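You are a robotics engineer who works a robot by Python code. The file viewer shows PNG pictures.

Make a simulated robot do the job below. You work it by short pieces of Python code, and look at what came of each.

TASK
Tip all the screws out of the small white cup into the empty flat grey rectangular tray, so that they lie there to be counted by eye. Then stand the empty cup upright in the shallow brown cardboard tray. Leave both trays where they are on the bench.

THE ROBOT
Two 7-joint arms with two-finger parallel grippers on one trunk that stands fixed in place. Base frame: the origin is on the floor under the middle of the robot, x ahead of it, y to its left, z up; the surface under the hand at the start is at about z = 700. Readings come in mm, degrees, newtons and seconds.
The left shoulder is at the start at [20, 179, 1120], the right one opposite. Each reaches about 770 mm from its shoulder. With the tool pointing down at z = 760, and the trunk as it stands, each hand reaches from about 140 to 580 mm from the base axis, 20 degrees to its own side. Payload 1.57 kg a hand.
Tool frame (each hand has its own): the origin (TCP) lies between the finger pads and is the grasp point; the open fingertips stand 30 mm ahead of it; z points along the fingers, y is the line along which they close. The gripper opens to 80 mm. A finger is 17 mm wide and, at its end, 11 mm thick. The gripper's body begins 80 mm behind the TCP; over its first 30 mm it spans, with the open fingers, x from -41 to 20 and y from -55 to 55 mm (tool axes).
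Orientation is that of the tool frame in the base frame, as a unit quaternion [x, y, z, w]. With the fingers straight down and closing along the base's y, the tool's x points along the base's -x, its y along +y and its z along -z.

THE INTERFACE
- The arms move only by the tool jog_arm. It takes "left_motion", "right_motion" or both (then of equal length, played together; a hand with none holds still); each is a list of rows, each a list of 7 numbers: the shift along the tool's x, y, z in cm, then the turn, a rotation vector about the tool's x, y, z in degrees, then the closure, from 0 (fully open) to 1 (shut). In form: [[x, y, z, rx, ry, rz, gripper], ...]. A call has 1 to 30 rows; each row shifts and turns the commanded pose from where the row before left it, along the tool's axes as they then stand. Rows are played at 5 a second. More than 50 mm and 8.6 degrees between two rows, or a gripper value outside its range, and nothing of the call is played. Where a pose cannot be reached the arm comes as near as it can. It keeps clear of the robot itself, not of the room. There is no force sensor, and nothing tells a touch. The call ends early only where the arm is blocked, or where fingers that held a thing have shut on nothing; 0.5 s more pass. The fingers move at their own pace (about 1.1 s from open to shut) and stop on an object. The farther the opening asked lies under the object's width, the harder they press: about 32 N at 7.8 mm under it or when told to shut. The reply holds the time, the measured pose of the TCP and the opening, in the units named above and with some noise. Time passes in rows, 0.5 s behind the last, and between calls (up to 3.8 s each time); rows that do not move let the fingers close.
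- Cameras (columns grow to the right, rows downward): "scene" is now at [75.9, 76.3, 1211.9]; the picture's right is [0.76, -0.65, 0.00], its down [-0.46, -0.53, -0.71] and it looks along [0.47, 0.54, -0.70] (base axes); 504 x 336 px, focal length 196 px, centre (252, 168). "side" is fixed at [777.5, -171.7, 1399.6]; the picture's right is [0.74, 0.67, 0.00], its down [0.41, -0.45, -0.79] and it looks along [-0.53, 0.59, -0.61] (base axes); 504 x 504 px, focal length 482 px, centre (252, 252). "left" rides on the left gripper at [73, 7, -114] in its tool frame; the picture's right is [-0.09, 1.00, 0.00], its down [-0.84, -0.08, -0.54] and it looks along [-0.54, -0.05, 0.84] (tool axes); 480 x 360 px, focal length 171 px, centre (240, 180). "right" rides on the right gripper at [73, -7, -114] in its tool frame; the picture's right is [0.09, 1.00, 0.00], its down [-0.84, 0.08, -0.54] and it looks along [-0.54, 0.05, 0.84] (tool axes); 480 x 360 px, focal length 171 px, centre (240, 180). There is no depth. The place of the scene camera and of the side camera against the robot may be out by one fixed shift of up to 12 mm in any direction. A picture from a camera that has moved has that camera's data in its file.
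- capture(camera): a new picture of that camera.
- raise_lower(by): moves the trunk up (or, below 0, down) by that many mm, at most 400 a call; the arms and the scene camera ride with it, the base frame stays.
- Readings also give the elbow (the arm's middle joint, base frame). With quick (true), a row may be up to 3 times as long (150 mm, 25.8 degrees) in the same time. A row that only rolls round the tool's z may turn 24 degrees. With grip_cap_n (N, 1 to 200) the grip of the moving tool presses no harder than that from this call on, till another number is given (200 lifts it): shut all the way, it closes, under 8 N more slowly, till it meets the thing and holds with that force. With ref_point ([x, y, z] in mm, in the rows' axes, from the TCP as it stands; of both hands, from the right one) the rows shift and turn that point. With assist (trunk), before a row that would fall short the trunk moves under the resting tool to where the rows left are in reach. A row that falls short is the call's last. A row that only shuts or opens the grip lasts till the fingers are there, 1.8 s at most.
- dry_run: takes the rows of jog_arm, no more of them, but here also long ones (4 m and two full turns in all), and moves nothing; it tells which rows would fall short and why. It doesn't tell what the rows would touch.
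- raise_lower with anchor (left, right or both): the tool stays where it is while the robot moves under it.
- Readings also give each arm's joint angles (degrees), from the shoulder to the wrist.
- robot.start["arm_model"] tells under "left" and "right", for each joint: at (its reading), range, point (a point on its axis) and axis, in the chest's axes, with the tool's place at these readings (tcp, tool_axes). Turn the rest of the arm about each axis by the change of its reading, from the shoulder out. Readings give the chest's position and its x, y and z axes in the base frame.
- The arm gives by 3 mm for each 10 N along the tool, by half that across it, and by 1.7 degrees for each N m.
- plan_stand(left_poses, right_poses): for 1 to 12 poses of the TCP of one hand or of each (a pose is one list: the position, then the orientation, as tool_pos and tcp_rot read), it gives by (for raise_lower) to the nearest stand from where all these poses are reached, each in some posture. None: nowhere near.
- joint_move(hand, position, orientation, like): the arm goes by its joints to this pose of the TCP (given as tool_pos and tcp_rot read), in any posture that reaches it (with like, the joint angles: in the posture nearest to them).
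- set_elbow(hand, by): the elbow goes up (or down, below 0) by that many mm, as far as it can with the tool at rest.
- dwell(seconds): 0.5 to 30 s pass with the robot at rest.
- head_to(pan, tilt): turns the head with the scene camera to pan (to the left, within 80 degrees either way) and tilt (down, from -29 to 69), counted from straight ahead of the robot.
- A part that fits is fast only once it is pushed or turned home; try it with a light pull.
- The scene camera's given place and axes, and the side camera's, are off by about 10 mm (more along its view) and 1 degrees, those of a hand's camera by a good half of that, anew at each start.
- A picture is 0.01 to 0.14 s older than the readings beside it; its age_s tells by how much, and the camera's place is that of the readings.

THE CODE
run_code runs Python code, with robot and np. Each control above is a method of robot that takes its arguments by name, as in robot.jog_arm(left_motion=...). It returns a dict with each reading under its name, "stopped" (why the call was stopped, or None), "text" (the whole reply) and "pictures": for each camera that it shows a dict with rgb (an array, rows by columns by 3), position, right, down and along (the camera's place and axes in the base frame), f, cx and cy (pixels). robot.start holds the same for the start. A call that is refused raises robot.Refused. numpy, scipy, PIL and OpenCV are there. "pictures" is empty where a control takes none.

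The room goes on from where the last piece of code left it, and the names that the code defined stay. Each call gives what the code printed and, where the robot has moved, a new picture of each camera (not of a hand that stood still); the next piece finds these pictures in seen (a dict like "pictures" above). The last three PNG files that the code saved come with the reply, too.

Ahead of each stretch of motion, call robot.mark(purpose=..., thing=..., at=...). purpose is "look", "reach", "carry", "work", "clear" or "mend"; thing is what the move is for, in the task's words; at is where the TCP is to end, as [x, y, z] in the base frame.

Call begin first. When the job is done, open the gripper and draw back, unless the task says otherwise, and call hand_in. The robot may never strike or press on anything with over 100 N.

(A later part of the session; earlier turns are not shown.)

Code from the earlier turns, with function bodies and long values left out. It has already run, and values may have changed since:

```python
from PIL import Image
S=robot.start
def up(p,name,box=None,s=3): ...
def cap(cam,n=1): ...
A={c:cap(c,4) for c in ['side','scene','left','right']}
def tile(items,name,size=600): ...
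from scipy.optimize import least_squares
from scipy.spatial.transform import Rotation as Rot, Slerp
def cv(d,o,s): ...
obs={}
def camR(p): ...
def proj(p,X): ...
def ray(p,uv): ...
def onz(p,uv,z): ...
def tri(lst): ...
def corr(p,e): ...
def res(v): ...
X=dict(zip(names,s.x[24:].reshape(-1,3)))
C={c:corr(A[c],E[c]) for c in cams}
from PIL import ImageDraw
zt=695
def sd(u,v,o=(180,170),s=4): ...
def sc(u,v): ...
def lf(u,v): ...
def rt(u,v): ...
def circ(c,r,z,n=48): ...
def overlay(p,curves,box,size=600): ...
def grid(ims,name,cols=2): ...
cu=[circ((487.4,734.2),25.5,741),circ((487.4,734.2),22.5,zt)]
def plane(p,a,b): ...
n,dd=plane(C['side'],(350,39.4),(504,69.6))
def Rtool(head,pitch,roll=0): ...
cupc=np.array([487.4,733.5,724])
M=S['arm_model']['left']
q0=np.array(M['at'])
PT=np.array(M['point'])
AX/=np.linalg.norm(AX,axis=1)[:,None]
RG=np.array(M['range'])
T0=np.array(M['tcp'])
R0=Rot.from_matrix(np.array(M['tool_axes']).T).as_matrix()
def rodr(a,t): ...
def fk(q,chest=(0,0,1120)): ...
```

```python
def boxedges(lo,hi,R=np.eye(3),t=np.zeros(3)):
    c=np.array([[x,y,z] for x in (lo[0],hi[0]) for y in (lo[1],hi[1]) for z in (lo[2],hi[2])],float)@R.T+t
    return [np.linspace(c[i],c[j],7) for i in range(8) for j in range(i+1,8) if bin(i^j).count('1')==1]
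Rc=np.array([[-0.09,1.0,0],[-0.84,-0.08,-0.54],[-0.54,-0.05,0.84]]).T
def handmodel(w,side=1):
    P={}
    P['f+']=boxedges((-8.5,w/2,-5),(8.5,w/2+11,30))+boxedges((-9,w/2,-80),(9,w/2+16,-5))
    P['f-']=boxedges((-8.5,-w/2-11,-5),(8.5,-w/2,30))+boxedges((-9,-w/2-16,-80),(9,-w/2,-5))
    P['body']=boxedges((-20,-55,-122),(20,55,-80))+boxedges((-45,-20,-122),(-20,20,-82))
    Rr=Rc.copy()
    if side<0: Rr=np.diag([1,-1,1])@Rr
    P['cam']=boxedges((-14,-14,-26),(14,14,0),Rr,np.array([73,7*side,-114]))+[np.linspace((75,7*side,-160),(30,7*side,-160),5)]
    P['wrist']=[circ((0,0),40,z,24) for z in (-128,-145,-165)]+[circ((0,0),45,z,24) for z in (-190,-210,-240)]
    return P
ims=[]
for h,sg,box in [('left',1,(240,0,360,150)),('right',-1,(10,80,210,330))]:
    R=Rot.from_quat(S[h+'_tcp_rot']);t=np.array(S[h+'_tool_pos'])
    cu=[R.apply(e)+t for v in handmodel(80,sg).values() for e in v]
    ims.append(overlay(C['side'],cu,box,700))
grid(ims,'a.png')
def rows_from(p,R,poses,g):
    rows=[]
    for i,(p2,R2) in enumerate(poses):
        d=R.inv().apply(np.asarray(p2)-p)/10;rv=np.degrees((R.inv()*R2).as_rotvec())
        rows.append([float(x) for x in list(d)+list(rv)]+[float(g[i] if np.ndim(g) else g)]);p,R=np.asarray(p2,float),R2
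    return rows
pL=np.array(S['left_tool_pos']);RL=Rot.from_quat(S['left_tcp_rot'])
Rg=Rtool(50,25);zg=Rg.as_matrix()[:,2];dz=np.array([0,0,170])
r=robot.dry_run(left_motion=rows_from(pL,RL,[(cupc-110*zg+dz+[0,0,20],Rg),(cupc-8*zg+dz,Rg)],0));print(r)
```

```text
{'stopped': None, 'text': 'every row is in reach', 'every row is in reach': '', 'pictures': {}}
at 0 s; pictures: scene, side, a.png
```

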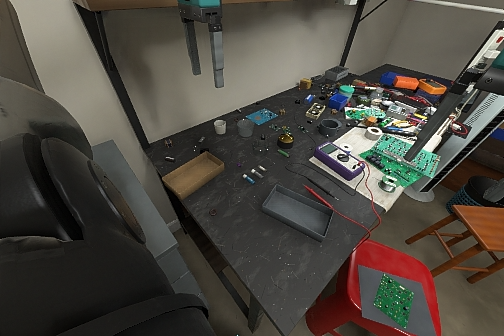

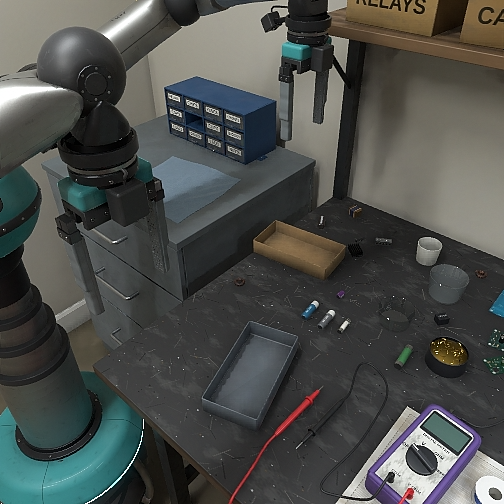

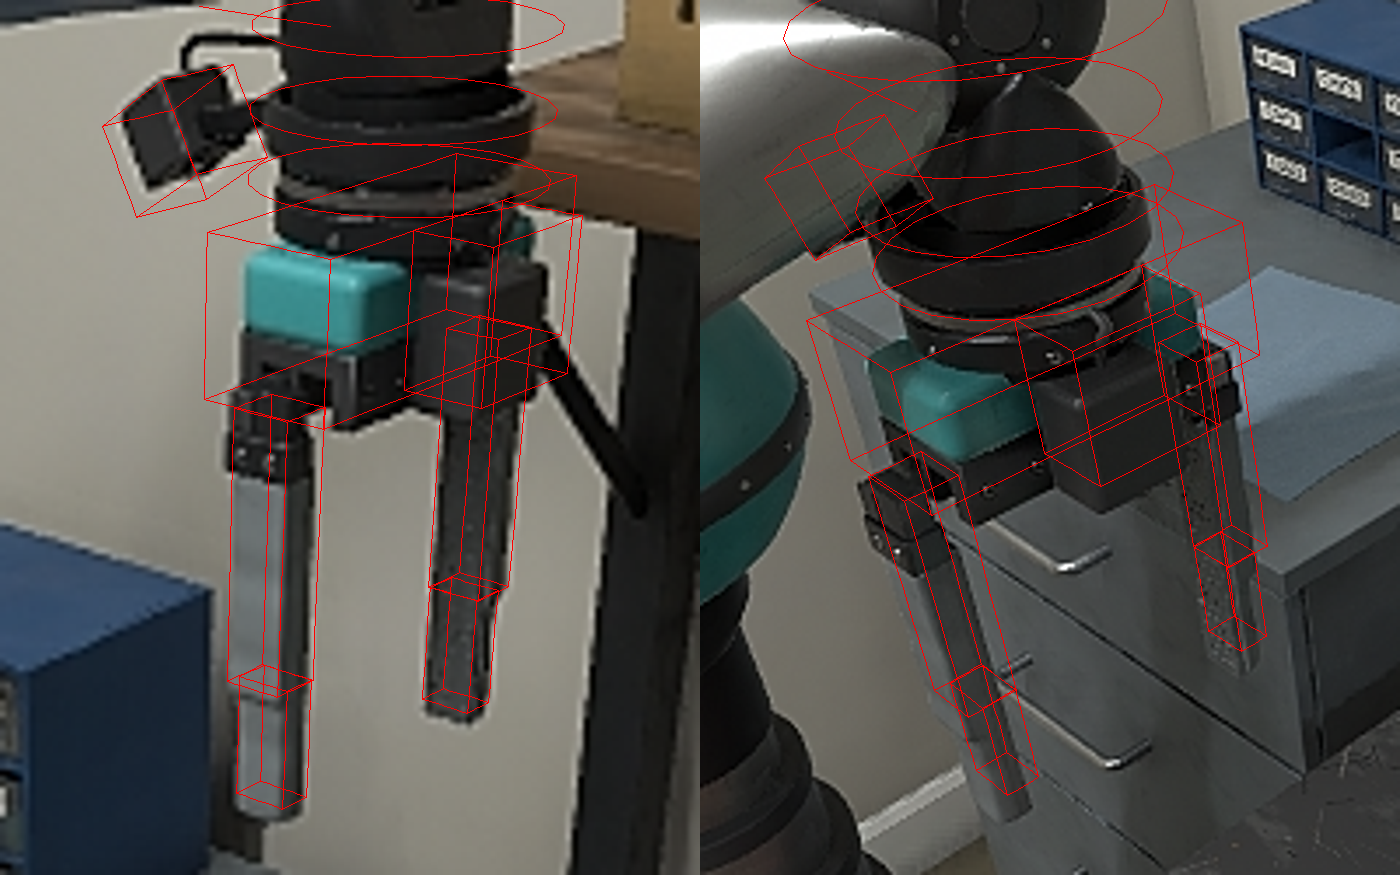

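```python
zt=697.
cupH,cupR,cupr=46.,26.5,23.
def grip(pitch=25,h=28,s=8):
    Rct=Rtool(0,pitch);pct=np.array([0,0,h])-s*Rct.as_matrix()[:,2];return Rct,pct
Rct,pct=grip()
def cup_in_tool(): 
    rim=Rct.inv().apply(circ((0,0),cupR,cupH,73)-pct);bot=Rct.inv().apply(circ((0,0),cupr,0,37)-pct);return rim,bot,Rct.inv().apply([0,0,1])
G=np.array([X[k][:2] for k in ('g00','g10','g11','g01')]);CB=np.array([X[k][:2] for k in ('c00','c10','c11','c01')])
gz,cz=zt+29,zt+36
def dwall(P,poly,top):
    d=np.full(len(P),1e9)
    for a,b in zip(poly,np.roll(poly,-1,0)):
        t=np.clip((P[:,:2]-a)@(b-a)/((b-a)@(b-a)),0,1);h=np.linalg.norm(P[:,:2]-a-t[:,None]*(b-a),axis=1)
        d=np.minimum(d,np.hypot(h,np.maximum(P[:,2]-top,0)))
    return d
def dcyl(P,c,r,top): return np.hypot(np.maximum(np.linalg.norm(P[:,:2]-c,axis=1)-r,0),np.maximum(P[:,2]-top,0))
def clear(p,R,w,withcup=True):
    parts={k:np.vstack(v) for k,v in handmodel(w).items()}
    if withcup: rim,bot,_=cup_in_tool();parts['cup']=np.vstack([rim,bot])
    out=[]
    for k,v in parts.items():
        P=R.apply(v)+p
        for n,d in dict(table=P[:,2]-zt,grey=dwall(P,G,gz),card=dwall(P,CB,cz),tub=dcyl(P,(568,650),40,zt+52),tub2=dcyl(P,(530,512),38,zt+38),hs=dcyl(P,(350,650),18,zt+18),brass=dcyl(P,(649,481),36,zt+35)).items():
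            out.append((round(float(d.min()),1),k,n))
    return sorted(out)
gc=G.mean(0);gl=(G[2]+G[3]-G[0]-G[1]);gl/=np.linalg.norm(gl);print(gc,gl)
def pourpose(head,pitch,roll,lip):
    R=Rtool(head,pitch,roll);rim,bot,a=cup_in_tool();W=R.apply(rim);l=W[W[:,2].argmin()]
    aw=R.apply(a);c=R.apply(rim[:-1].mean(0));dn=np.array([0,0,-1.])+aw*aw[2];l=c+cupR*dn/np.linalg.norm(dn)
    return np.array(lip)-l,R
def info(p,R):
    a=R.apply(cup_in_tool()[2]);return round(np.degrees(np.arccos(np.clip(a[2],-1,1)))),round(np.degrees(np.arctan2(a[1],a[0])))
for head in [-30,-10,10]:
  for pitch,roll,h in [(30,-80,40),(32,-105,30),(32,-125,25),(30,-140,22),(25,-150,22),(20,-158,28),(15,-165,40)]:
    p,R=pourpose(head,pitch,roll,np.r_[gc-15*gl,zt+h]);print(head,pitch,roll,h,p.round(),info(p,R),clear(p,R,50)[:2])
```

```text
[408.87339488 224.81948698] [-0.30738515  0.95158519]
-30 30 -80 40 [402. 189. 760.] (70, 78) [(8.4, 'f-', 'grey'), (11.7, 'cup', 'grey')]
-30 32 -105 30 [407. 195. 757.] (89, 89) [(8.4, 'f-', 'grey'), (13.0, 'f-', 'table')]
-30 32 -125 25 [410. 202. 756.] (103, 100) [(9.7, 'f-', 'grey'), (14.0, 'f-', 'table')]
-30 30 -140 22 [410. 208. 754.] (113, 111) [(9.5, 'f-', 'grey'), (16.7, 'f-', 'table')]
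-30 25 -150 22 [408. 213. 754.] (122, 118) [(10.5, 'f-', 'grey'), (19.8, 'cam', 'grey')]
-30 20 -158 28 [405. 217. 760.] (130, 124) [(15.8, 'f-', 'grey'), (17.7, 'cam', 'table')]
-30 15 -165 40 [402. 220. 770.] (137, 130) [(12.0, 'cam', 'table'), (21.8, 'cam', 'grey')]
-10 30 -80 40 [410. 186. 760.] (70, 98) [(8.3, 'f-', 'grey'), (15.6, 'f-', 'table')]
-10 32 -105 30 [413. 194. 757.] (89, 109) [(9.8, 'f-', 'grey'), (13.0, 'f-', 'table')]
-10 32 -125 25 [413. 202. 756.] (103, 120) [(9.4, 'f-', 'grey'), (14.0, 'f-', 'table')]
-10 30 -140 22 [411. 207. 754.] (113, 131) [(10.0, 'f-', 'grey'), (16.7, 'f-', 'table')]
-10 25 -150 22 [407. 211. 754.] (122, 138) [(11.0, 'f-', 'grey'), (21.7, 'f-', 'table')]
-10 20 -158 28 [403. 214. 760.] (130, 144) [(17.5, 'f-', 'grey'), (17.7, 'cam', 'table')]
-10 15 -165 40 [400. 216. 770.] (137, 150) [(12.0, 'cam', 'table'), (29.2, 'f-', 'grey')]
10 30 -80 40 [419. 186. 760.] (70, 118) [(12.3, 'f-', 'grey'), (15.6, 'f-', 'table')]
10 32 -105 30 [419. 195. 757.] (89, 129) [(11.7, 'f-', 'grey'), (13.0, 'f-', 'table')]
10 32 -125 25 [416. 202. 756.] (103, 140) [(13.1, 'f-', 'grey'), (14.0, 'f-', 'table')]
10 30 -140 22 [412. 206. 754.] (113, 151) [(14.3, 'f-', 'grey'), (16.7, 'f-', 'table')]
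10 25 -150 22 [407. 209. 754.] (122, 158) [(15.0, 'f-', 'grey'), (21.7, 'f-', 'table')]
10 20 -158 28 [403. 210. 760.] (130, 164) [(17.7, 'cam', 'table'), (20.0, 'f-', 'grey')]
10 15 -165 40 [399. 211. 770.] (137, 170) [(12.0, 'cam', 'table'), (31.3, 'f-', 'grey')]
at 0 s; pictures: none, as the robot has not moved
```

```python
def iktrack(q,poses,chest,p=None,R=None,verbose=True):
    q=np.array(q,float);p,Rm,_=fk(q,chest);R=Rot.from_matrix(Rm);out=[]
    for p2,R2 in poses:
        n=int(max(np.linalg.norm(p2-p)/8,np.degrees((R.inv()*R2).magnitude())/2))+1;sl=Slerp([0,1],Rot.concatenate([R,R2]));emin=1e9
        for t in np.linspace(0,1,n+1)[1:]:
            pt=p+(p2-p)*t;Rt=sl(t).as_matrix()
            for it in range(4):
                pc,Rc_,pts=fk(q,chest);e=np.r_[(pt-pc)/300,Rot.from_matrix(Rt@Rc_.T).as_rotvec()]
                if np.linalg.norm(e)<1e-3: break
                J=np.zeros((6,7))
                for i in range(7):
                    qq=q.copy();qq[i]+=.01;a,b,_=fk(qq,chest);J[:,i]=np.r_[(a-pc)/300,Rot.from_matrix(b@Rc_.T).as_rotvec()]/np.radians(.01)
                w=np.clip(np.minimum(q-RG[:,0],RG[:,1]-q)/20,0.02,1);Wm=np.diag(w)
                q=np.clip(q+np.degrees(Wm@J.T@np.linalg.solve(J@Wm@J.T+1e-4*np.eye(6),e)),RG[:,0],RG[:,1])
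            emin=min(emin,pts[3][2])
        p,R=p2,R2;pc,_,pts=fk(q,chest)
        if verbose: print(p2.round(),q.round(),'elb',pts[3].round(),'wr',pts[5].round(),'err',np.linalg.norm(pc-p2).round(1),round(emin))
    return q
def cuppose(c,head,z=None):
    Z=Rot.from_euler('z',head,degrees=True);return np.array([c[0],c[1],zt if z is None else z])+Z.apply(pct),Z*Rct
pg,Rg=cuppose(cupc,50);zg=Rg.as_matrix()[:,2]
cc=CB.mean(0);print(cc)
for hd in [-28]:
    seq=[(pg-110*zg+[0,0,10],Rg),(pg,Rg),cuppose(cupc[:2]-[15,18],50,zt+70),cuppose((440,450),15,zt+90),cuppose(gc-30*gl,hd,zt+70)]
    seq+=[pourpose(hd,pi,ro,np.r_[gc-15*gl,zt+h]) for pi,ro,h in [(30,-80,42),(32,-125,27),(25,-150,24),(15,-165,42)]]
    seq+=[pourpose(hd,30,-90,np.r_[gc-15*gl,zt+90]),cuppose((360,400),30,zt+100),cuppose(cc,85,zt+70),cuppose(cc,85,zt+2)]
    seq+=[(seq[-1][0]-60*seq[-1][1].as_matrix()[:,2]+[0,0,90],seq[-1][1])]
    print(robot.dry_run(left_motion=rows_from(pL,RL,[(p+dz,R) for p,R in seq],0))['text'])
    iktrack(q0,seq,(0,0,950))
for hd in [60,70,80,90,97]: print(hd,clear(*cuppose(cc,hd,zt+2),80)[:4])
print(clear(pg,Rg,80,False)[:5])
```

```text
[255.47233739 555.10809093]
left hand would fall short: row 11, 12 (row 11: joint 4 at its end (1 is at the shoulder); short by 135.0 mm and 50.0 degrees; another posture of the arm reaches the last pose; with assist the robot looks for a place from which the rows are in reach)
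[419. 652. 785.] [-20. 109. -16.  91.  18. -39. -63.] elb [  76.  457. 1023.] wr [296. 506. 874.] err 0.2 1023
[483. 728. 728.] [-66. 126.  -1.  47.   7. -13. -17.] elb [188. 415. 994.] wr [368. 582. 881.] err 89.0 980
[468. 710. 798.] [-53. 127. -13.  63.  19. -16. -35.] elb [ 173.  415. 1032.] wr [345. 564. 887.] err 0.0 992
[433. 448. 818.] [ -6. 124. -31. 122. -13. -34. -40.] elb [  61.  428. 1099.] wr [249. 399. 907.] err 0.1 1037
[412. 200. 798.] [-24. 117.  -5. 137. -30. -26. -51.] elb [  98.  440. 1057.] wr [244. 289. 887.] err 0.1 1057
[403. 188. 762.] [-41. 104.  15. 138.   3. -26. -12.] elb [ 90. 461. 989.] wr [242. 273. 867.] err 0.0 989
[410. 202. 758.] [-45.  99.  23. 135.  20. -24.  13.] elb [ 78. 465. 970.] wr [253. 286. 869.] err 0.0 970
[408. 213. 756.] [-55.  91.  29. 134.   3. -19.  46.] elb [ 51. 470. 941.] wr [240. 302. 845.] err 0.1 941
[402. 220. 772.] [-47.  83.  20. 134. -25. -14.  81.] elb [ 18. 469. 911.] wr [223. 315. 827.] err 0.0 911
[405. 191. 813.] [-64.  92.  56. 140.  43. -33. -41.] elb [ 58. 469. 951.] wr [244. 276. 918.] err 0.0 915
[354. 396. 828.] [-65.  74.  59. 144.  17. -76. -99.] elb [-27. 466. 912.] wr [199. 316. 914.] err 26.6 912
[255. 548. 798.] [ -65.   78.   54.  130.   18. -110.  -73.] elb [ -6. 469. 919.] wr [238. 358. 887.] err 0.1 912
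[255. 548. 730.] [ -65.   84.   38.  125.   15. -104.  -59.] elb [ 15. 471. 923.] wr [238. 358. 819.] err 0.2 919
[250. 494. 846.] [ -66.   85.   64.  140.   28. -115.  -71.] elb [ 23. 472. 938.] wr [233. 301. 938.] err 39.5 922
60 [(0.1, 'f-', 'card'), (2.0, 'cup', 'table'), (2.0, 'f+', 'card'), (13.0, 'f+', 'table')]
70 [(1.3, 'f+', 'card'), (2.0, 'cup', 'table'), (4.4, 'f-', 'card'), (13.0, 'f+', 'table')]
80 [(1.9, 'f+', 'card'), (2.0, 'cup', 'table'), (11.1, 'f-', 'card'), (13.0, 'f+', 'table')]
90 [(2.0, 'cup', 'table'), (3.7, 'f+', 'card'), (8.9, 'f-', 'card'), (13.0, 'f+', 'table')]
97 [(2.0, 'cup', 'table'), (7.2, 'f-', 'card'), (7.3, 'f+', 'card'), (13.0, 'f+', 'table')]
[(11.0, 'f+', 'table'), (11.0, 'f-', 'table'), (19.4, 'f+', 'tub'), (25.3, 'body', 'table'), (29.4, 'body', 'hs')]
at 0 s; pictures: scene, side
```

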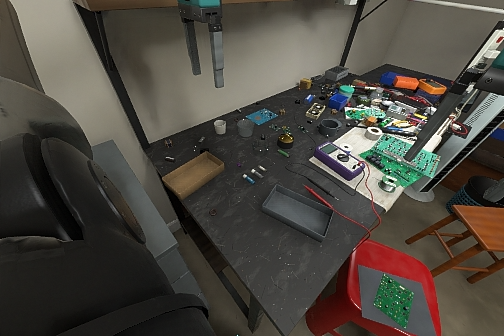

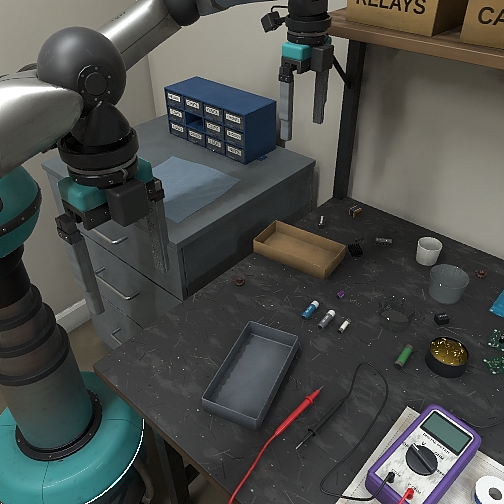

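```python
Rct,pct=grip(28,30,8)
pg,Rg=cuppose(cupc,50);zg=Rg.as_matrix()[:,2]
cs=CB[2]+CB[3]-CB[0]-CB[1];cs/=np.linalg.norm(cs)
for lift in [80,110,140]:
  for hd in [-28,-15]:
    s1=[(pg-110*zg+[0,0,10],Rg),(pg,Rg)]
    seq=[cuppose((460,450),15,zt+90),cuppose(gc-30*gl,hd,zt+60)]
    seq+=[pourpose(hd,pi,ro,np.r_[gc-15*gl,zt+h]) for pi,ro,h in [(30,-80,42),(30,-125,27),(22,-152,26),(14,-168,44)]]
    seq+=[pourpose(hd,28,-90,np.r_[gc-15*gl,zt+70]),cuppose((410,330),5,zt+70),cuppose((350,490),50,zt+70),cuppose(cc+5*cs,88,zt+60),cuppose(cc+5*cs,88,zt+2)]
    seq+=[(seq[-1][0]-40*seq[-1][1].as_matrix()[:,2]+[0,0,90],seq[-1][1])]
    full=[(p+dz,R) for p,R in s1]+[(p+dz-[0,0,lift],R) for p,R in seq]
    print(lift,hd,robot.dry_run(left_motion=rows_from(pL,RL,full,0))['text'])
for hd in [70,80,88,97]: print(hd,clear(*cuppose(cc+5*cs,hd,zt+2),70)[:4])
print(clear(pg,Rg,80,False)[:5])
for p,R in seq: print(p.round(),info(p,R),clear(p,R,50)[:2])
```

```text
80 -28 every row is in reach
80 -15 every row is in reach
110 -28 every row is in reach
110 -15 every row is in reach
140 -28 every row is in reach
140 -15 every row is in reach
70 [(1.8, 'f-', 'card'), (2.0, 'cup', 'table'), (6.2, 'f+', 'card'), (14.2, 'f+', 'table')]
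80 [(2.0, 'cup', 'table'), (6.3, 'f+', 'card'), (7.7, 'f-', 'card'), (14.2, 'f+', 'table')]
88 [(2.0, 'cup', 'table'), (9.7, 'f+', 'card'), (13.2, 'f-', 'card'), (14.2, 'f+', 'table')]
97 [(2.0, 'cup', 'table'), (12.5, 'f+', 'card'), (13.0, 'f-', 'card'), (14.2, 'f+', 'table')]
[(12.2, 'f+', 'table'), (12.2, 'f-', 'table'), (19.4, 'f+', 'tub'), (32.5, 'body', 'table'), (36.4, 'body', 'hs')]
[453. 448. 821.] (0, -161) [(61.4, 'cup', 'tub2'), (71.0, 'f-', 'tub2')]
[411. 198. 791.] (0, 161) [(40.6, 'cup', 'grey'), (46.2, 'f-', 'grey')]
[409. 188. 762.] (68, 96) [(10.7, 'f-', 'grey'), (17.8, 'f-', 'table')]
[412. 203. 757.] (102, 117) [(9.6, 'f-', 'grey'), (15.4, 'f-', 'table')]
[406. 213. 757.] (123, 135) [(12.6, 'f-', 'grey'), (24.1, 'cam', 'table')]
[399. 217. 773.] (136, 150) [(10.9, 'cam', 'table'), (32.4, 'f-', 'grey')]
[410. 191. 793.] (77, 100) [(36.7, 'f-', 'grey'), (48.6, 'cup', 'grey')]
[403. 329. 801.] (0, 3) [(41.0, 'cup', 'grey'), (53.5, 'f+', 'grey')]
[345. 485. 801.] (0, -44) [(34.5, 'cup', 'card'), (46.2, 'f-', 'card')]
[255. 553. 791.] (0, -145) [(31.7, 'cup', 'card'), (42.7, 'f-', 'card')]
[255. 553. 733.] (0, -145) [(2.0, 'cup', 'table'), (11.2, 'f+', 'card')]
[253. 518. 842.] (0, -145) [(74.8, 'cup', 'card'), (91.3, 'f+', 'card')]
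at 0 s; pictures: scene, side
```

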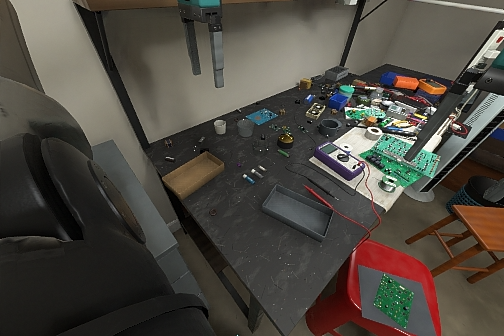

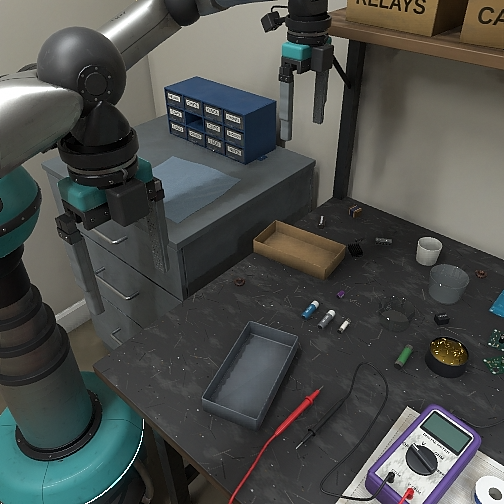

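```python
robot.mark(purpose='reach',thing='small white cup',at=[float(x) for x in pg])
r=robot.raise_lower(by=-170);print(r['text']);last=r
```

```text
clock: 2.7
left_tool_pos: [307.8, 473.0, 910.1]
left_tcp_rot: [-0.002, 1.0, 0.001, -0.001]
left_gripper_width: 79.9
left_joint angles: [1.6, 111.8, 8.1, 87.1, 111.5, -100.2, 0.3]
left_elbow: [47.6, 448.1, 1064.2]
right_tool_pos: [399.5, 36.4, 895.4]
right_tcp_rot: [0.0, 1.0, 0.001, 0.0]
right_gripper_width: 79.8
right_joint angles: [98.8, 8.8, -70.6, 81.0, -84.1, 111.6, -105.2]
right_elbow: [309.3, -197.9, 1006.6]
trunk travel left (down, up): [-3.0, 567.0]
chest position: [-0.1, 0.5, 950.0]
chest axes: [[1.0, 0.0, -0.0001], [0.0, 1.0, 0.0], [0.0001, 0.0, 1.0]]
head pan, tilt: [49.2, 44.6]
at 3 s; pictures: scene, right, left, side
```

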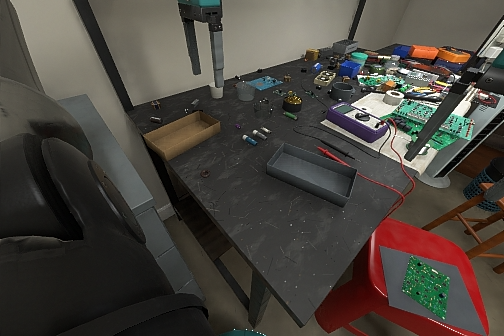

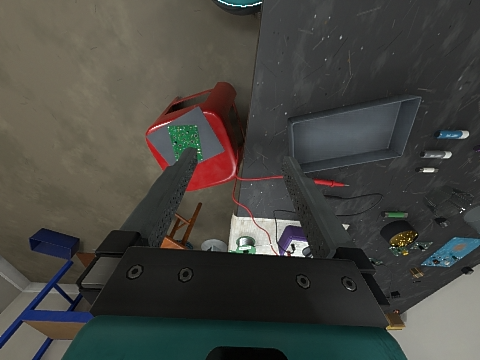

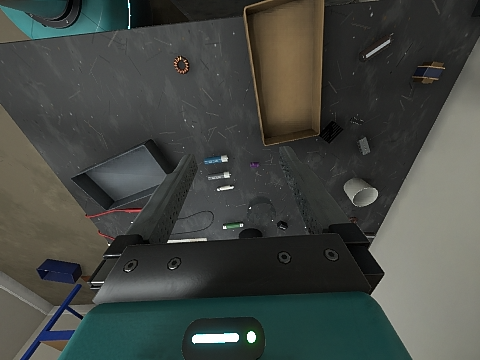

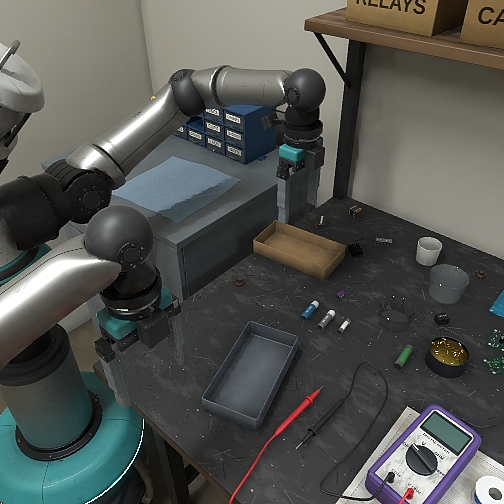

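```python
B={c:cap(c,3) for c in ['side','scene','left','right']};stB=last
up(B['left'],'a.png',(60,0,460,250),4)
up(B['right'],'b.png',(270,70,480,240),6)
up(B['scene'],'c.png',(130,70,390,230),6)
from scipy.interpolate import CubicSpline, PchipInterpolator
from scipy.spatial.transform import RotationSpline
def cur(r=None):
    r=r or last;return np.array(r['left_tool_pos']),Rot.from_quat(r['left_tcp_rot'])
def sample(fn,step=35,ang=7.5,ramp=2.5):
    ts=np.linspace(0,1,301);ps=[fn(t) for t in ts]
    d=np.array([max(np.linalg.norm(b[0]-a[0])/step,np.degrees((a[1].inv()*b[1]).magnitude())/ang) for a,b in zip(ps,ps[1:])]);L=np.r_[0,np.cumsum(d)]
    n=1
    while True:
        k=np.arange(n);v=np.minimum(1,np.minimum(k+1,n-k)/ramp)
        if v.sum()>=L[-1]: break
        n+=1
    s=np.cumsum(v)/v.sum()*L[-1];return [fn(t) for t in np.interp(s,L,ts)]
def through(keys,ts=None):
    if ts is None:
        d=[max(np.linalg.norm(b[0]-a[0])/35,np.degrees((a[1].inv()*b[1]).magnitude())/7.5,1e-3) for a,b in zip(keys,keys[1:])];ts=np.r_[0,np.cumsum(d)]/np.sum(d)
    ts=np.array(ts,float);ts[-1]=1
    P=PchipInterpolator(ts,np.array([k[0] for k in keys]));sl=Slerp(ts,Rot.concatenate([k[1] for k in keys]))
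    return lambda t:(P(t),sl(float(np.clip(t,0,1))))
p,R=cur();pre=pg-85*zg
path=sample(through([(p,R),(pre,Rg)]))
rows=rows_from(p,R,path,0);print(len(rows),robot.dry_run(left_motion=rows+rows_from(pre,Rg,[(pg+8*zg,Rg)],0))['text'])
for a,b in path[::3]+path[-1:]: print(a.round(),(a-210*b.as_matrix()[:,2]).round(),clear(a,b,80,False)[0])
```

```text
20 left hand would fall short: row 21 (row 21: joint 1 at its end (1 is at the shoulder); short by 31.0 mm and 0.0 degrees; another posture of the arm reaches the last pose; with assist the robot looks for a place from which the rows are in reach)
[311. 477. 907.] [ 313.  471. 1117.] (145.1, 'f+', 'card')
[330. 507. 886.] [ 343.  461. 1090.] (121.7, 'f-', 'card')
[351. 540. 863.] [ 359.  450. 1053.] (85.0, 'f-', 'card')
[371. 572. 840.] [ 361.  447. 1009.] (63.5, 'f-', 'card')
[392. 604. 818.] [352. 457. 962.] (43.8, 'f-', 'card')
[413. 636. 795.] [335. 482. 915.] (48.7, 'f-', 'hs')
[432. 666. 774.] [318. 522. 875.] (41.3, 'f+', 'tub')
[435. 671. 771.] [315. 529. 869.] (38.3, 'f+', 'tub')
at 3 s; pictures: scene, side, a.png, b.png, c.png
```

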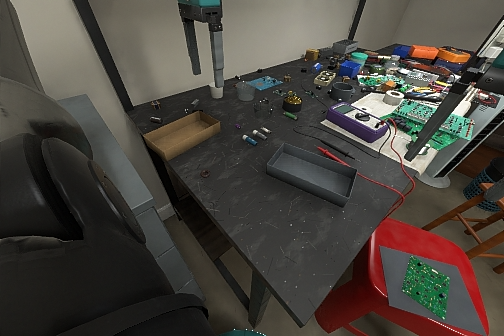

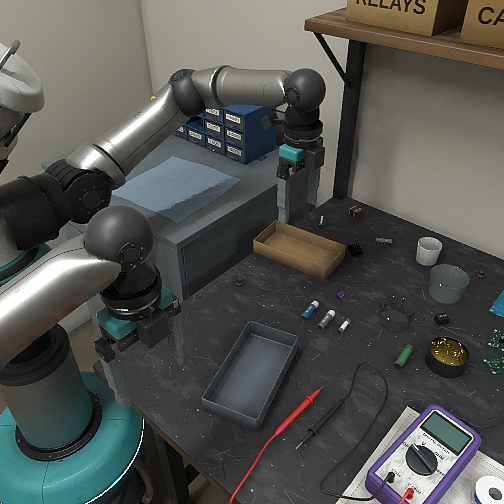

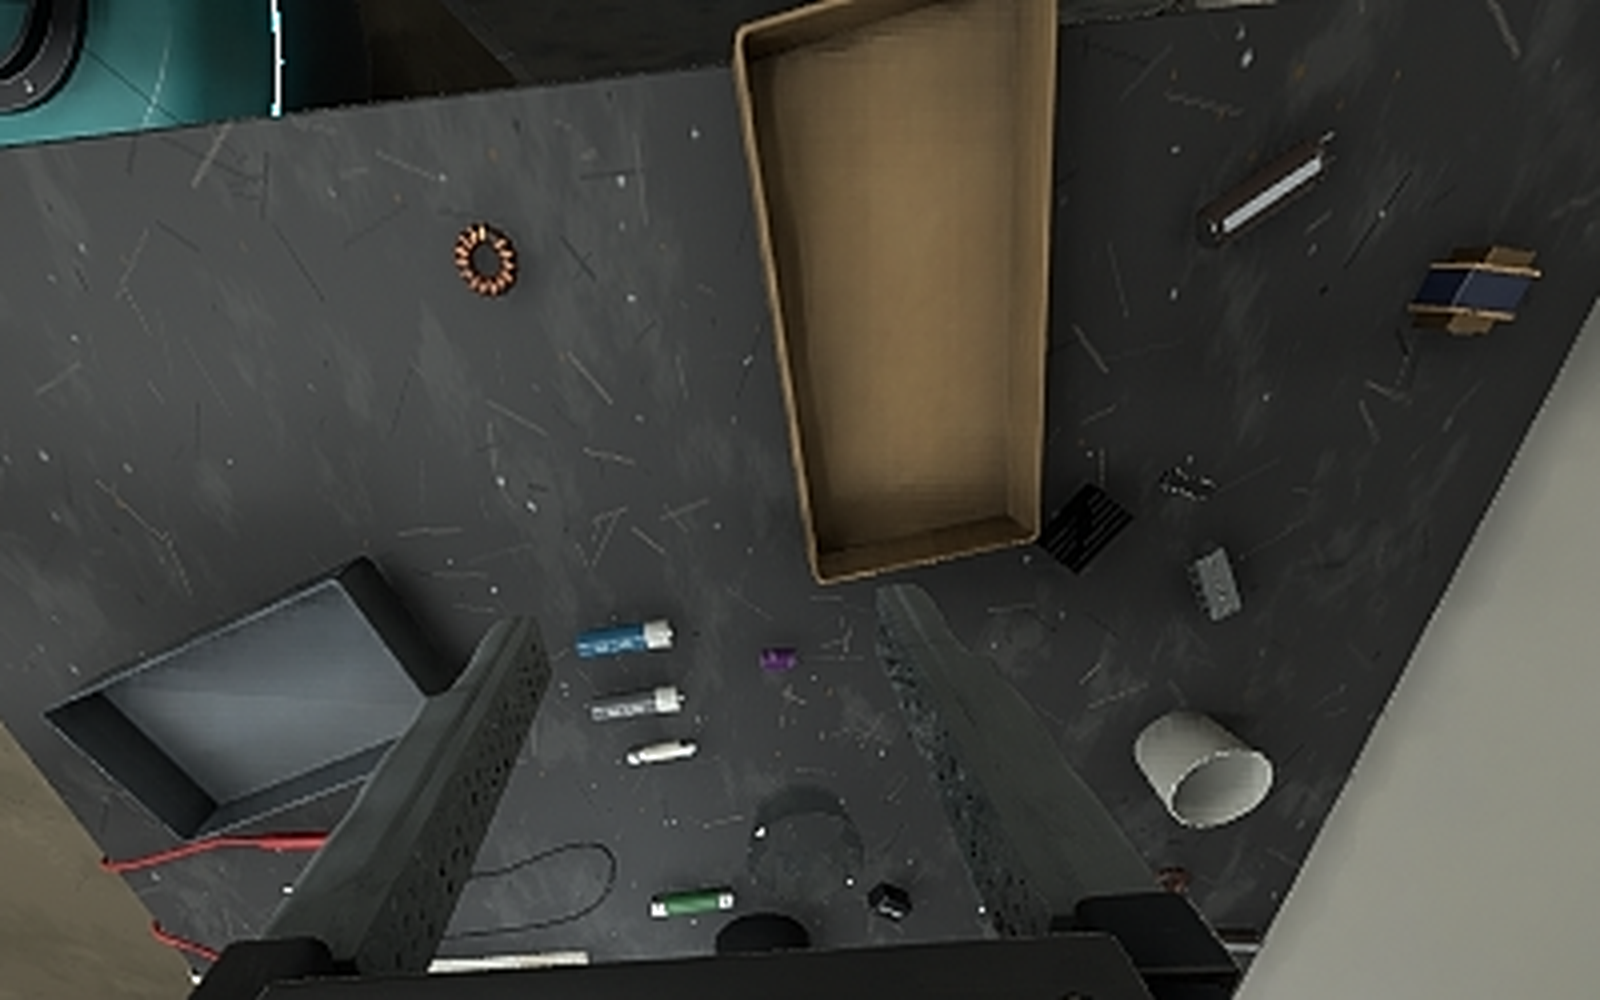

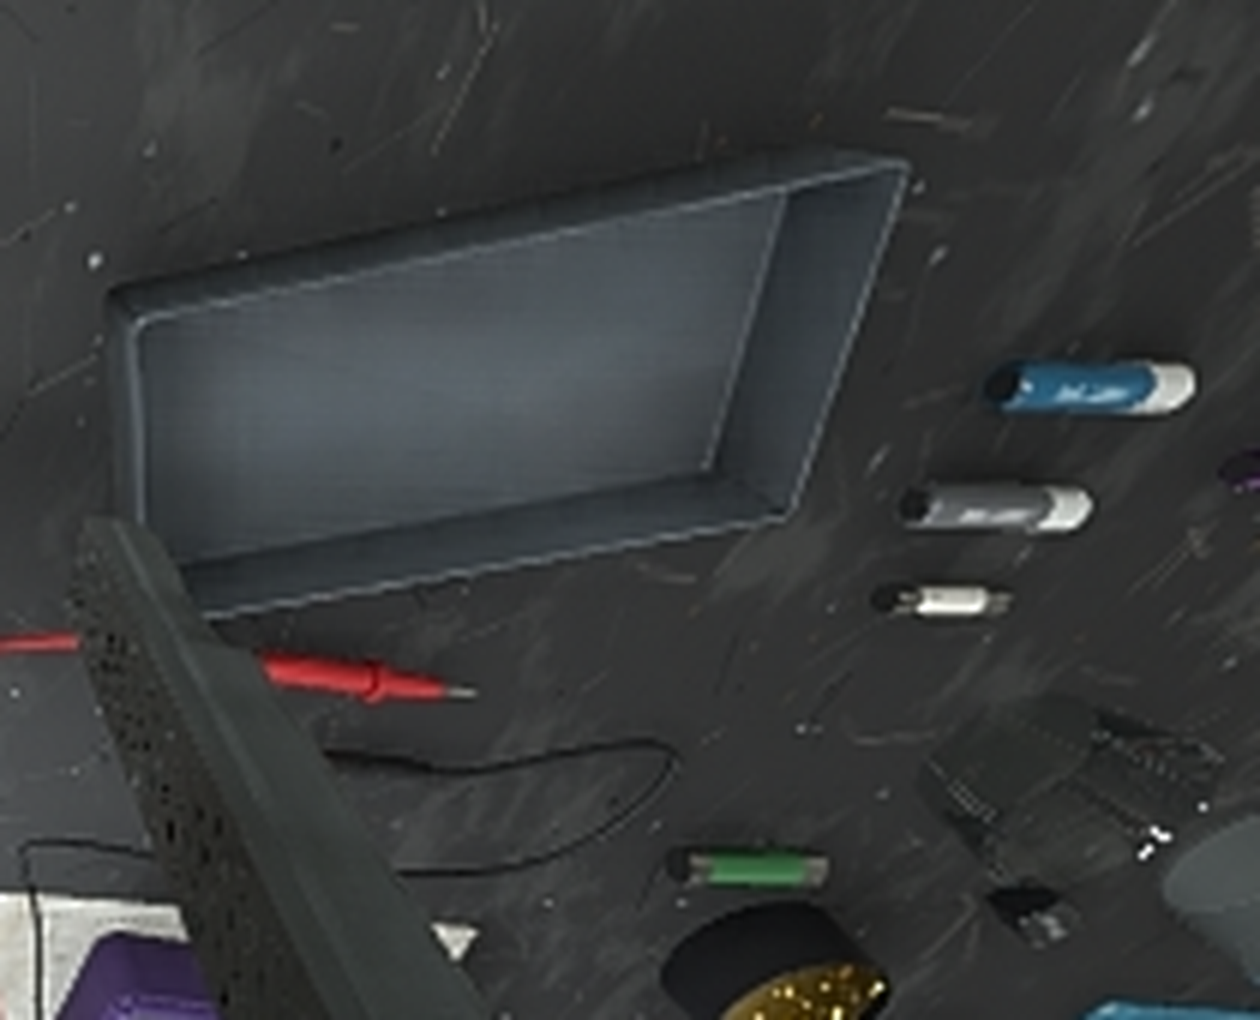

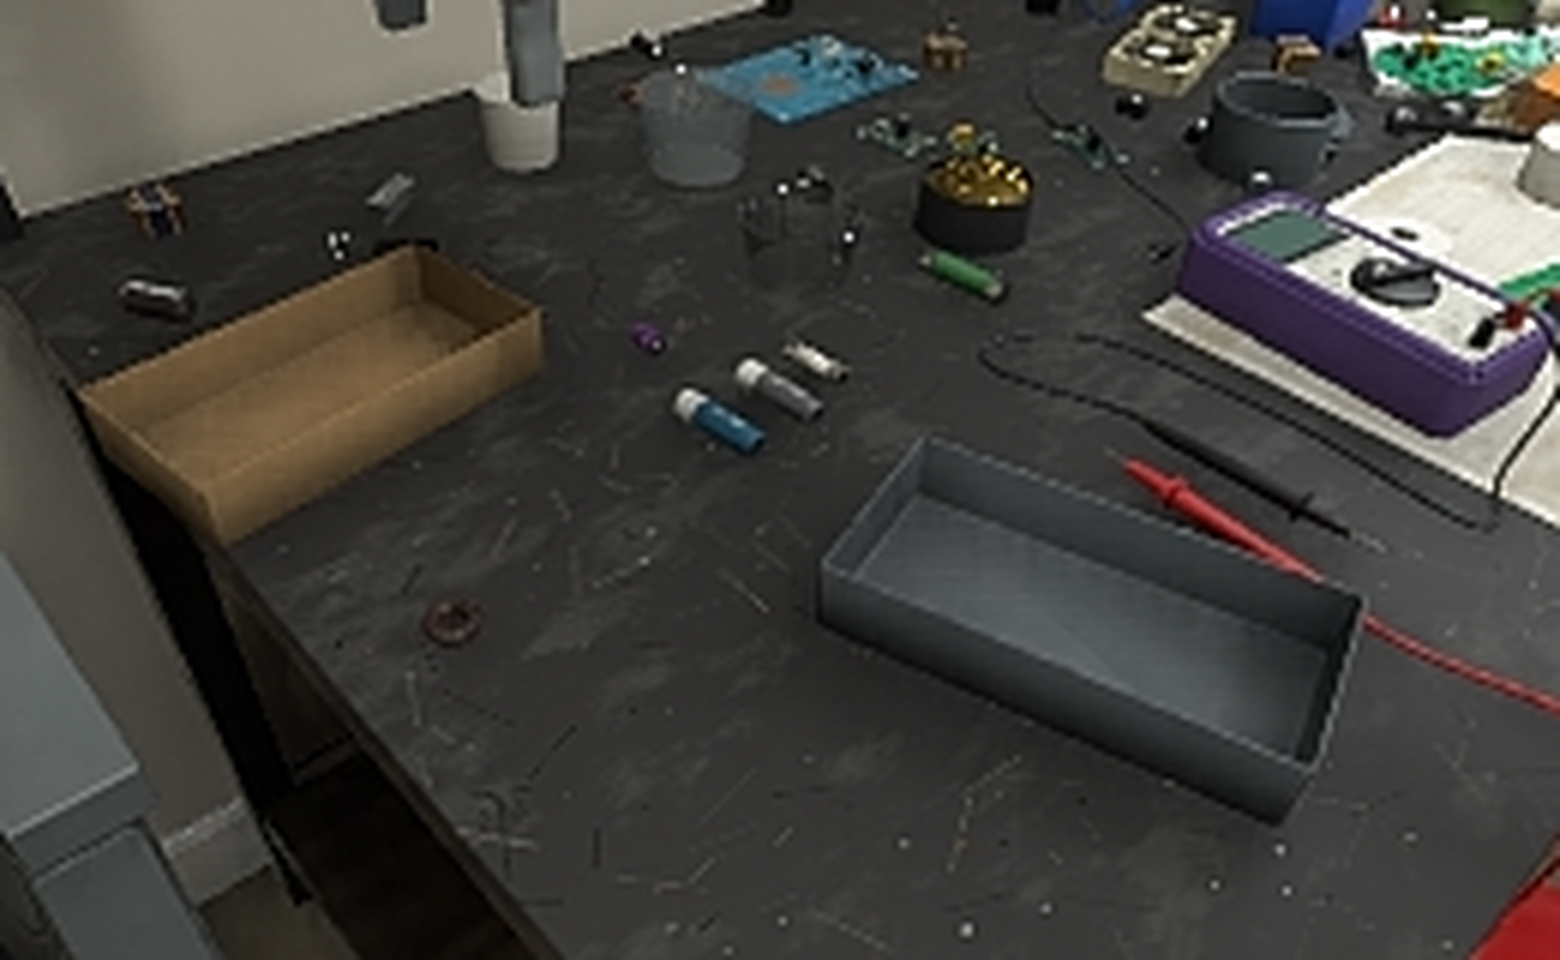

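```python
chest=np.array([0,0,950.])
def ik(p,R,qi,chest,ez=None,wq=1e-3):
    Rm=R.as_matrix()
    def f(q):
        a,b,pts=fk(q,chest);r=np.r_[a-p,np.degrees(Rot.from_matrix(b@Rm.T).as_rotvec())*3,wq*(q-qi)]
        return r if ez is None else np.r_[r,0.3*(pts[3][2]-ez)]
    s=least_squares(f,np.clip(qi,RG[:,0]+.1,RG[:,1]-.1),bounds=(RG[:,0],RG[:,1]));return s.x,np.linalg.norm(s.fun[:6])
qn=np.array(last['left_joint angles'])
for nm,pp in [('pre',pre),('grasp',pg)]:
  for ez in [1020,980,950,920,890,860]:
    for qi in [[60,80,-60,70,90,-20,-150],[-40,115,0,70,20,-30,-60]]:
        q,e=ik(pp,Rg,np.array(qi,float),chest,ez)
        if e<1: print(nm,ez,q.round(),fk(q,chest)[2][3].round())
p,R=cur()
for back,upp in [(85,0),(100,0),(110,10),(120,0),(130,-10),(100,-15)]:
    pr=pg-back*zg+[0,0,upp]
    for ex in [0,10]:
        path=sample(through([(p,R),(pr,Rg)]))
        print(back,upp,ex,robot.dry_run(left_motion=rows_from(p,R,path+[(pg+ex*zg,Rg)],0))['text'][:140])
```

```text
pre 1020 [-36. 112.  -6.  80.  25. -31. -64.] [ 105.  450. 1020.]
pre 980 [-37. 101.   9.  80.  27. -37. -84.] [ 77. 465. 980.]
pre 950 [ 117.   86. -135.   80.   27.  -40.  -95.] [ 65. 468. 950.]
pre 950 [-63.  94.  45.  80.  27. -40. -95.] [ 65. 468. 950.]
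pre 920 [  20.   85.  -30.   80.   26.  -44. -105.] [ 57. 468. 920.]
pre 890 [   5.   78.   -7.   80.   25.  -47. -114.] [ 54. 464. 890.]
pre 860 [   4.   71.    3.   80.   23.  -50. -123.] [ 55. 455. 860.]
grasp 920 [  83.   66. -115.   40.   46.  -19. -104.] [159. 435. 920.]
grasp 890 [  61.   66.  -69.   40.   38.  -25. -123.] [147. 436. 890.]
grasp 860 [  46.   61.  -31.   40.   28.  -30. -140.] [148. 427. 860.]
85 0 0 left hand would fall short: row 21 (row 21: joint 1 at its end (1 is at the shoulder); short by 23.0 mm and 0.0 degrees; another posture of 
85 0 10 left hand would fall short: row 21 (row 21: joint 1 at its end (1 is at the shoulder); short by 33.0 mm and 0.0 degrees; another posture of 
100 0 0 left hand would fall short: row 21 (row 21: joint 1 at its end (1 is at the shoulder); short by 23.0 mm and 0.0 degrees; another posture of 
100 0 10 left hand would fall short: row 21 (row 21: joint 1 at its end (1 is at the shoulder); short by 35.0 mm and 0.0 degrees; another posture of 
110 10 0 every row is in reach
110 10 10 every row is in reach
120 0 0 every row is in reach
120 0 10 every row is in reach
130 -10 0 every row is in reach
130 -10 10 every row is in reach
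100 -15 0 left hand would fall short: row 21 (row 21: joint 1 at its end (1 is at the shoulder); short by 24.0 mm and 0.0 degrees; another posture of 
100 -15 10 left hand would fall short: row 21 (row 21: joint 1 at its end (1 is at the shoulder); short by 36.0 mm and 0.0 degrees; another posture of
at 3 s; pictures: scene, side
```

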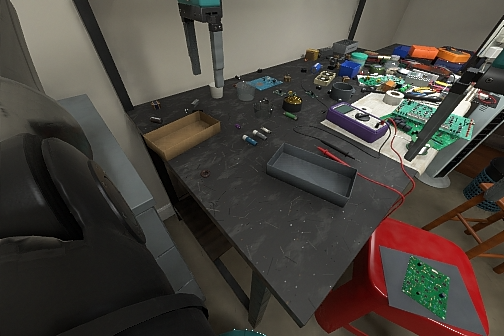

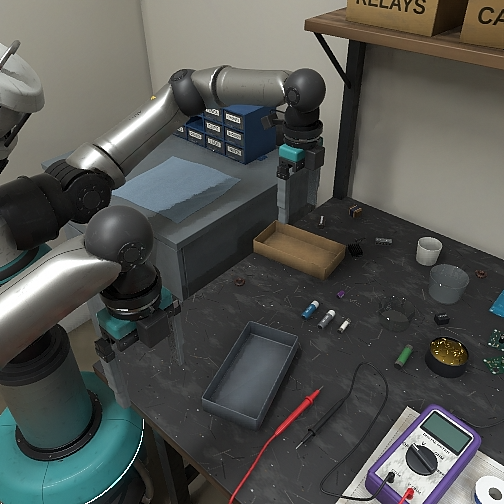

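```python
pre=pg-90*zg
ql,e=ik(pre,Rg,np.array([8,79,-10,80,25,-47,-112.]),chest,895);print(ql.round(1),e)
for t in np.linspace(0,1,11):
    a,b,pts=fk(qn+(ql-qn)*t,chest);print(round(t,1),a.round(),pts[3].round(),pts[5].round(),clear(a,Rot.from_matrix(b),80,False)[0])
iktrack(ql,[(pg-45*zg,Rg),(pg,Rg),(pg+8*zg,Rg)],chest)
```

```text
[   2.    79.4   -4.5   82.1   24.9  -47.5 -112.5] 1.6809619435484342e-05
0.0 [308. 474. 910.] [  45.  448. 1063.] [ 308.  473. 1120.] (147.5, 'f+', 'card')
0.1 [324. 506. 890.] [  45.  454. 1047.] [ 309.  486. 1098.] (129.4, 'f-', 'card')
0.2 [338. 538. 871.] [  46.  459. 1030.] [ 310.  497. 1075.] (98.1, 'f-', 'card')
0.3 [351. 568. 855.] [  46.  464. 1014.] [ 310.  507. 1051.] (76.9, 'f-', 'card')
0.4 [363. 595. 840.] [ 47. 467. 997.] [ 311.  515. 1027.] (56.6, 'f-', 'card')
0.5 [374. 619. 827.] [ 47. 469. 980.] [ 312.  521. 1002.] (41.2, 'f-', 'card')
0.6 [385. 639. 815.] [ 48. 470. 963.] [312. 526. 976.] (38.6, 'f-', 'card')
0.7 [396. 654. 804.] [ 48. 470. 946.] [312. 529. 950.] (39.3, 'f-', 'hs')
0.8 [407. 664. 794.] [ 49. 470. 929.] [313. 529. 924.] (46.6, 'f-', 'hs')
0.9 [419. 669. 784.] [ 50. 468. 912.] [313. 528. 898.] (52.8, 'f-', 'table')
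1.0 [432. 667. 773.] [ 50. 465. 895.] [313. 525. 872.] (40.8, 'body', 'card')
[457. 698. 752.] [  23.   68.  -14.   65.   24.  -42. -128.] elb [ 91. 447. 856.] wr [338. 556. 851.] err 0.0 856
[483. 728. 731.] [  43.   58.  -21.   40.   25.  -32. -145.] elb [150. 422. 851.] wr [364. 586. 829.] err 0.0 849
[487. 734. 727.] [  49.   56.  -22.   32.   26.  -28. -150.] elb [166. 415. 857.] wr [368. 591. 826.] err 0.0 857
at 3 s; pictures: none, as the robot has not moved
```

```python
ql,e=ik(pre,Rg,ql,chest,908);print(ql.round(1),e)
robot.mark(purpose='reach',thing='small white cup',at=[float(x) for x in pg])
r=robot.joint_move(hand='left',position=[float(x) for x in pre],orientation=[float(x) for x in Rg.as_quat()],like=[float(x) for x in ql]);print(r['text']);last=r
D={c:cap(c,3) for c in ['side','scene','left']};stD=last
up(D['left'],'a.png',None,3)
```

```text
[   4.4   82.3  -10.5   82.1   25.7  -46.1 -108.6] 1.6674267660736935e-05
clock: 5.5
left_tool_pos: [431.7, 667.1, 772.9]
left_tcp_rot: [0.777, 0.363, 0.466, -0.218]
left_gripper_width: 79.9
left_joint angles: [7.0, 83.3, -14.4, 82.0, 25.8, -45.8, -107.1]
left_elbow: [53.6, 467.7, 912.5]
right_tool_pos: [399.5, 36.5, 894.9]
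right_tcp_rot: [0.0, 1.0, 0.001, 0.0]
right_gripper_width: 79.8
right_joint angles: [99.0, 8.8, -70.8, 81.0, -84.0, 111.6, -105.2]
right_elbow: [309.3, -197.9, 1006.6]
trunk travel left (down, up): [-3.0, 567.0]
chest position: [0.2, -0.2, 949.3]
chest axes: [[1.0, 0.0, -0.0002], [0.0, 1.0, -0.0001], [0.0002, 0.0001, 1.0]]
head pan, tilt: [49.2, 44.7]
at 5 s; pictures: scene, left, side, a.png
```

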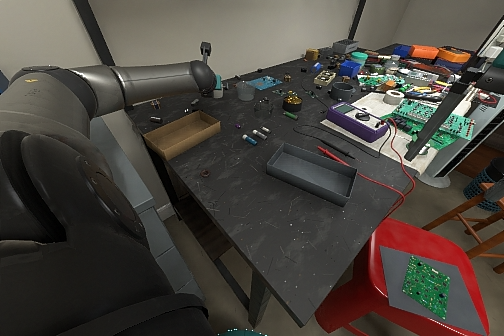

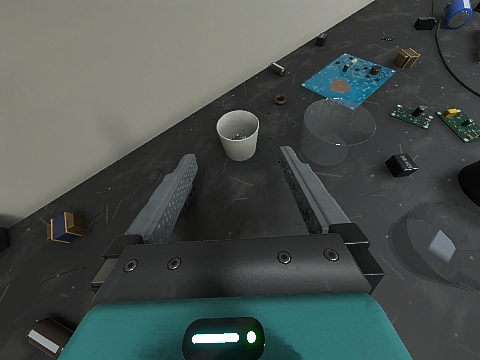

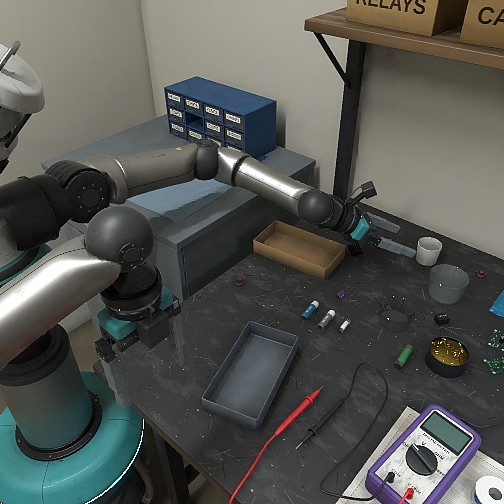

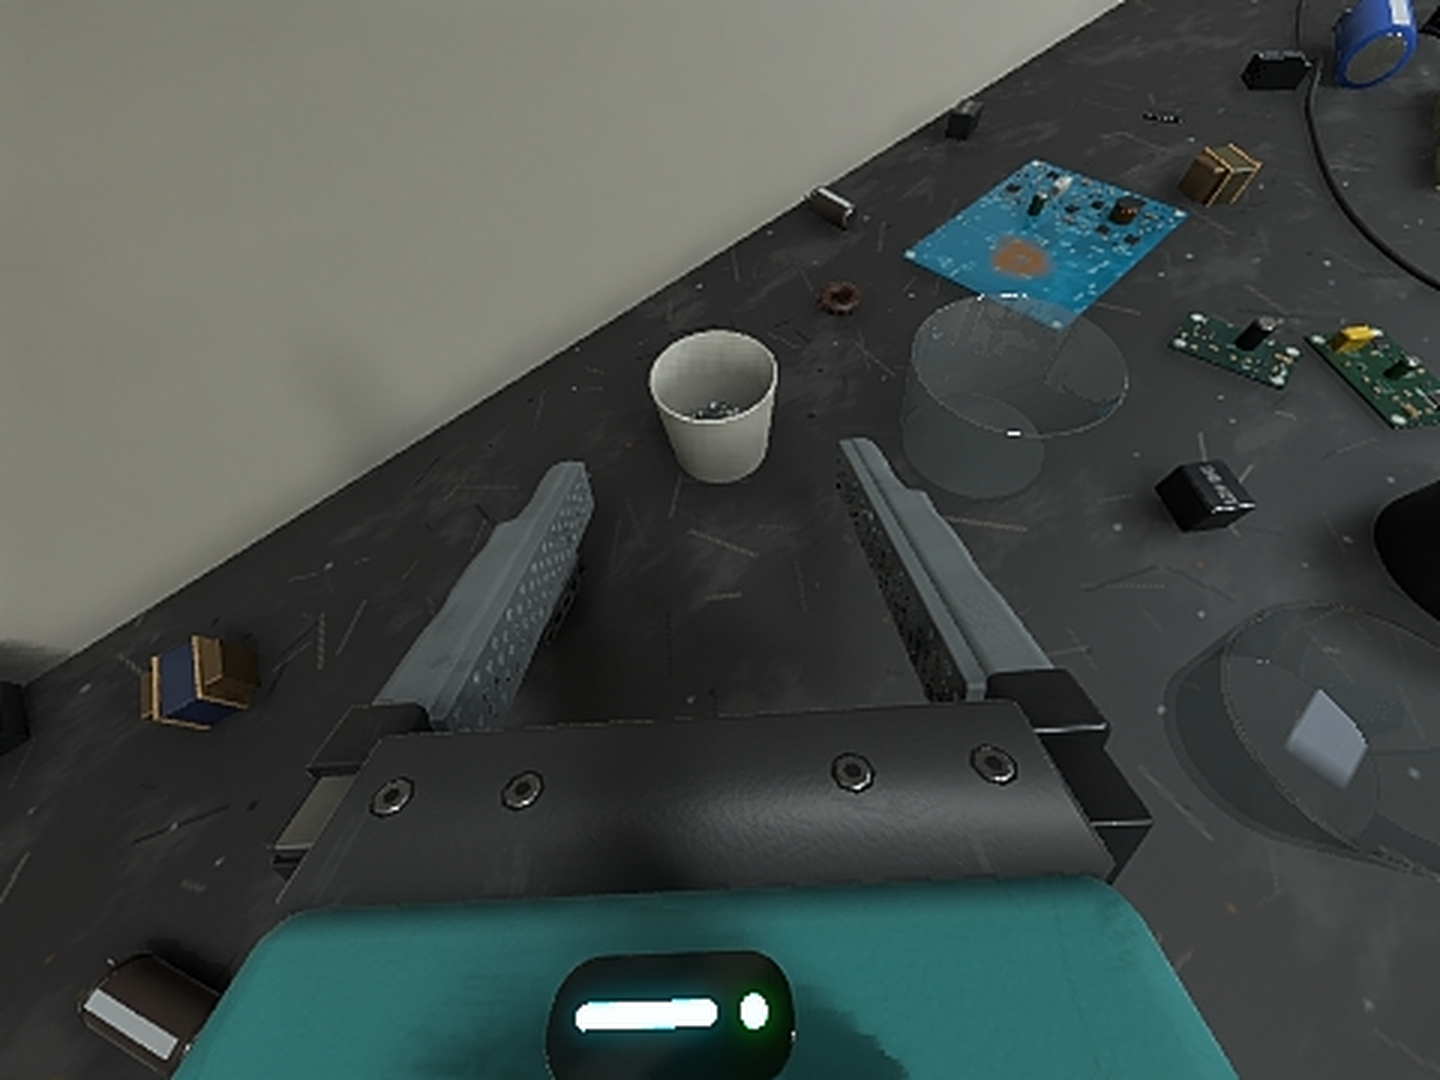

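```python
V=[] # (camera name, picture, obs)
oA={c:dict(obs[c]) for c in obs}
for c in oA: oA[c].pop('tr',None);oA[c].pop('cup',None)
oA['side'].update(cv(dict(t2=(1204,415),rel=(1047,583),p0=(1238,564)),(180,170),4))
oA['scene'].update(cv(dict(p0=(645,276),p1=(578,233),p2=(672,193),p3=(741,227)),(130,70),5))
oA['right'].update(cv(dict(p0=(880,990),p1=(1008,1000),p2=(885,1135),p3=(770,1127)),(230,0),5))
oA['left'].update(cv(dict(p1=(824,813),p2=(860,897),p3=(811,900)),(90,0),4))
for c in oA: V.append((c,A[c],oA[c]))
V.append(('left',B['left'],cv(dict(g01=(366,556),g10=(188,840),g00=(44,714),c11=(1039,542),c10=(817,583),c00=(735,32),tor=(486,260),pur=(779,659),bc=(657,634),gc=(668,699),fu=(661,752),gf=(692,904),t2=(1173,879)),(60,0),4)))
V.append(('right',B['right'],cv(dict(g01=(909,163),g11=(790,516),g00=(134,321),bc=(1170,387),gc=(1067,508),fu=(950,600),gf=(757,868)),(270,70),6)))
V.append(('scene',B['scene'],cv(dict(g01=(821,564),g11=(923,437),g10=(1366,599),g00=(1311,769),c01=(80,391),c11=(414,243),c10=(541,312),c00=(206,494),tor=(452,620),pur=(648,338),bc=(689,404),gc=(751,373),fu=(814,360),gf=(961,274)),(130,70),6)))
V.append(('left',D['left'],cv(dict(t2=(840,297),rel=(1213,480),p0=(1060,331),p1=(904,256),p2=(1035,159),p3=(1188,213)),(0,0),3)))
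import cv2
from skimage import measure
```

```text
Traceback (most recent call last):
  File "code16", line 15, in <module>
    from skimage import measure
ModuleNotFoundError: No module named 'skimage'
at 5 s; pictures: none, as the robot has not moved
```

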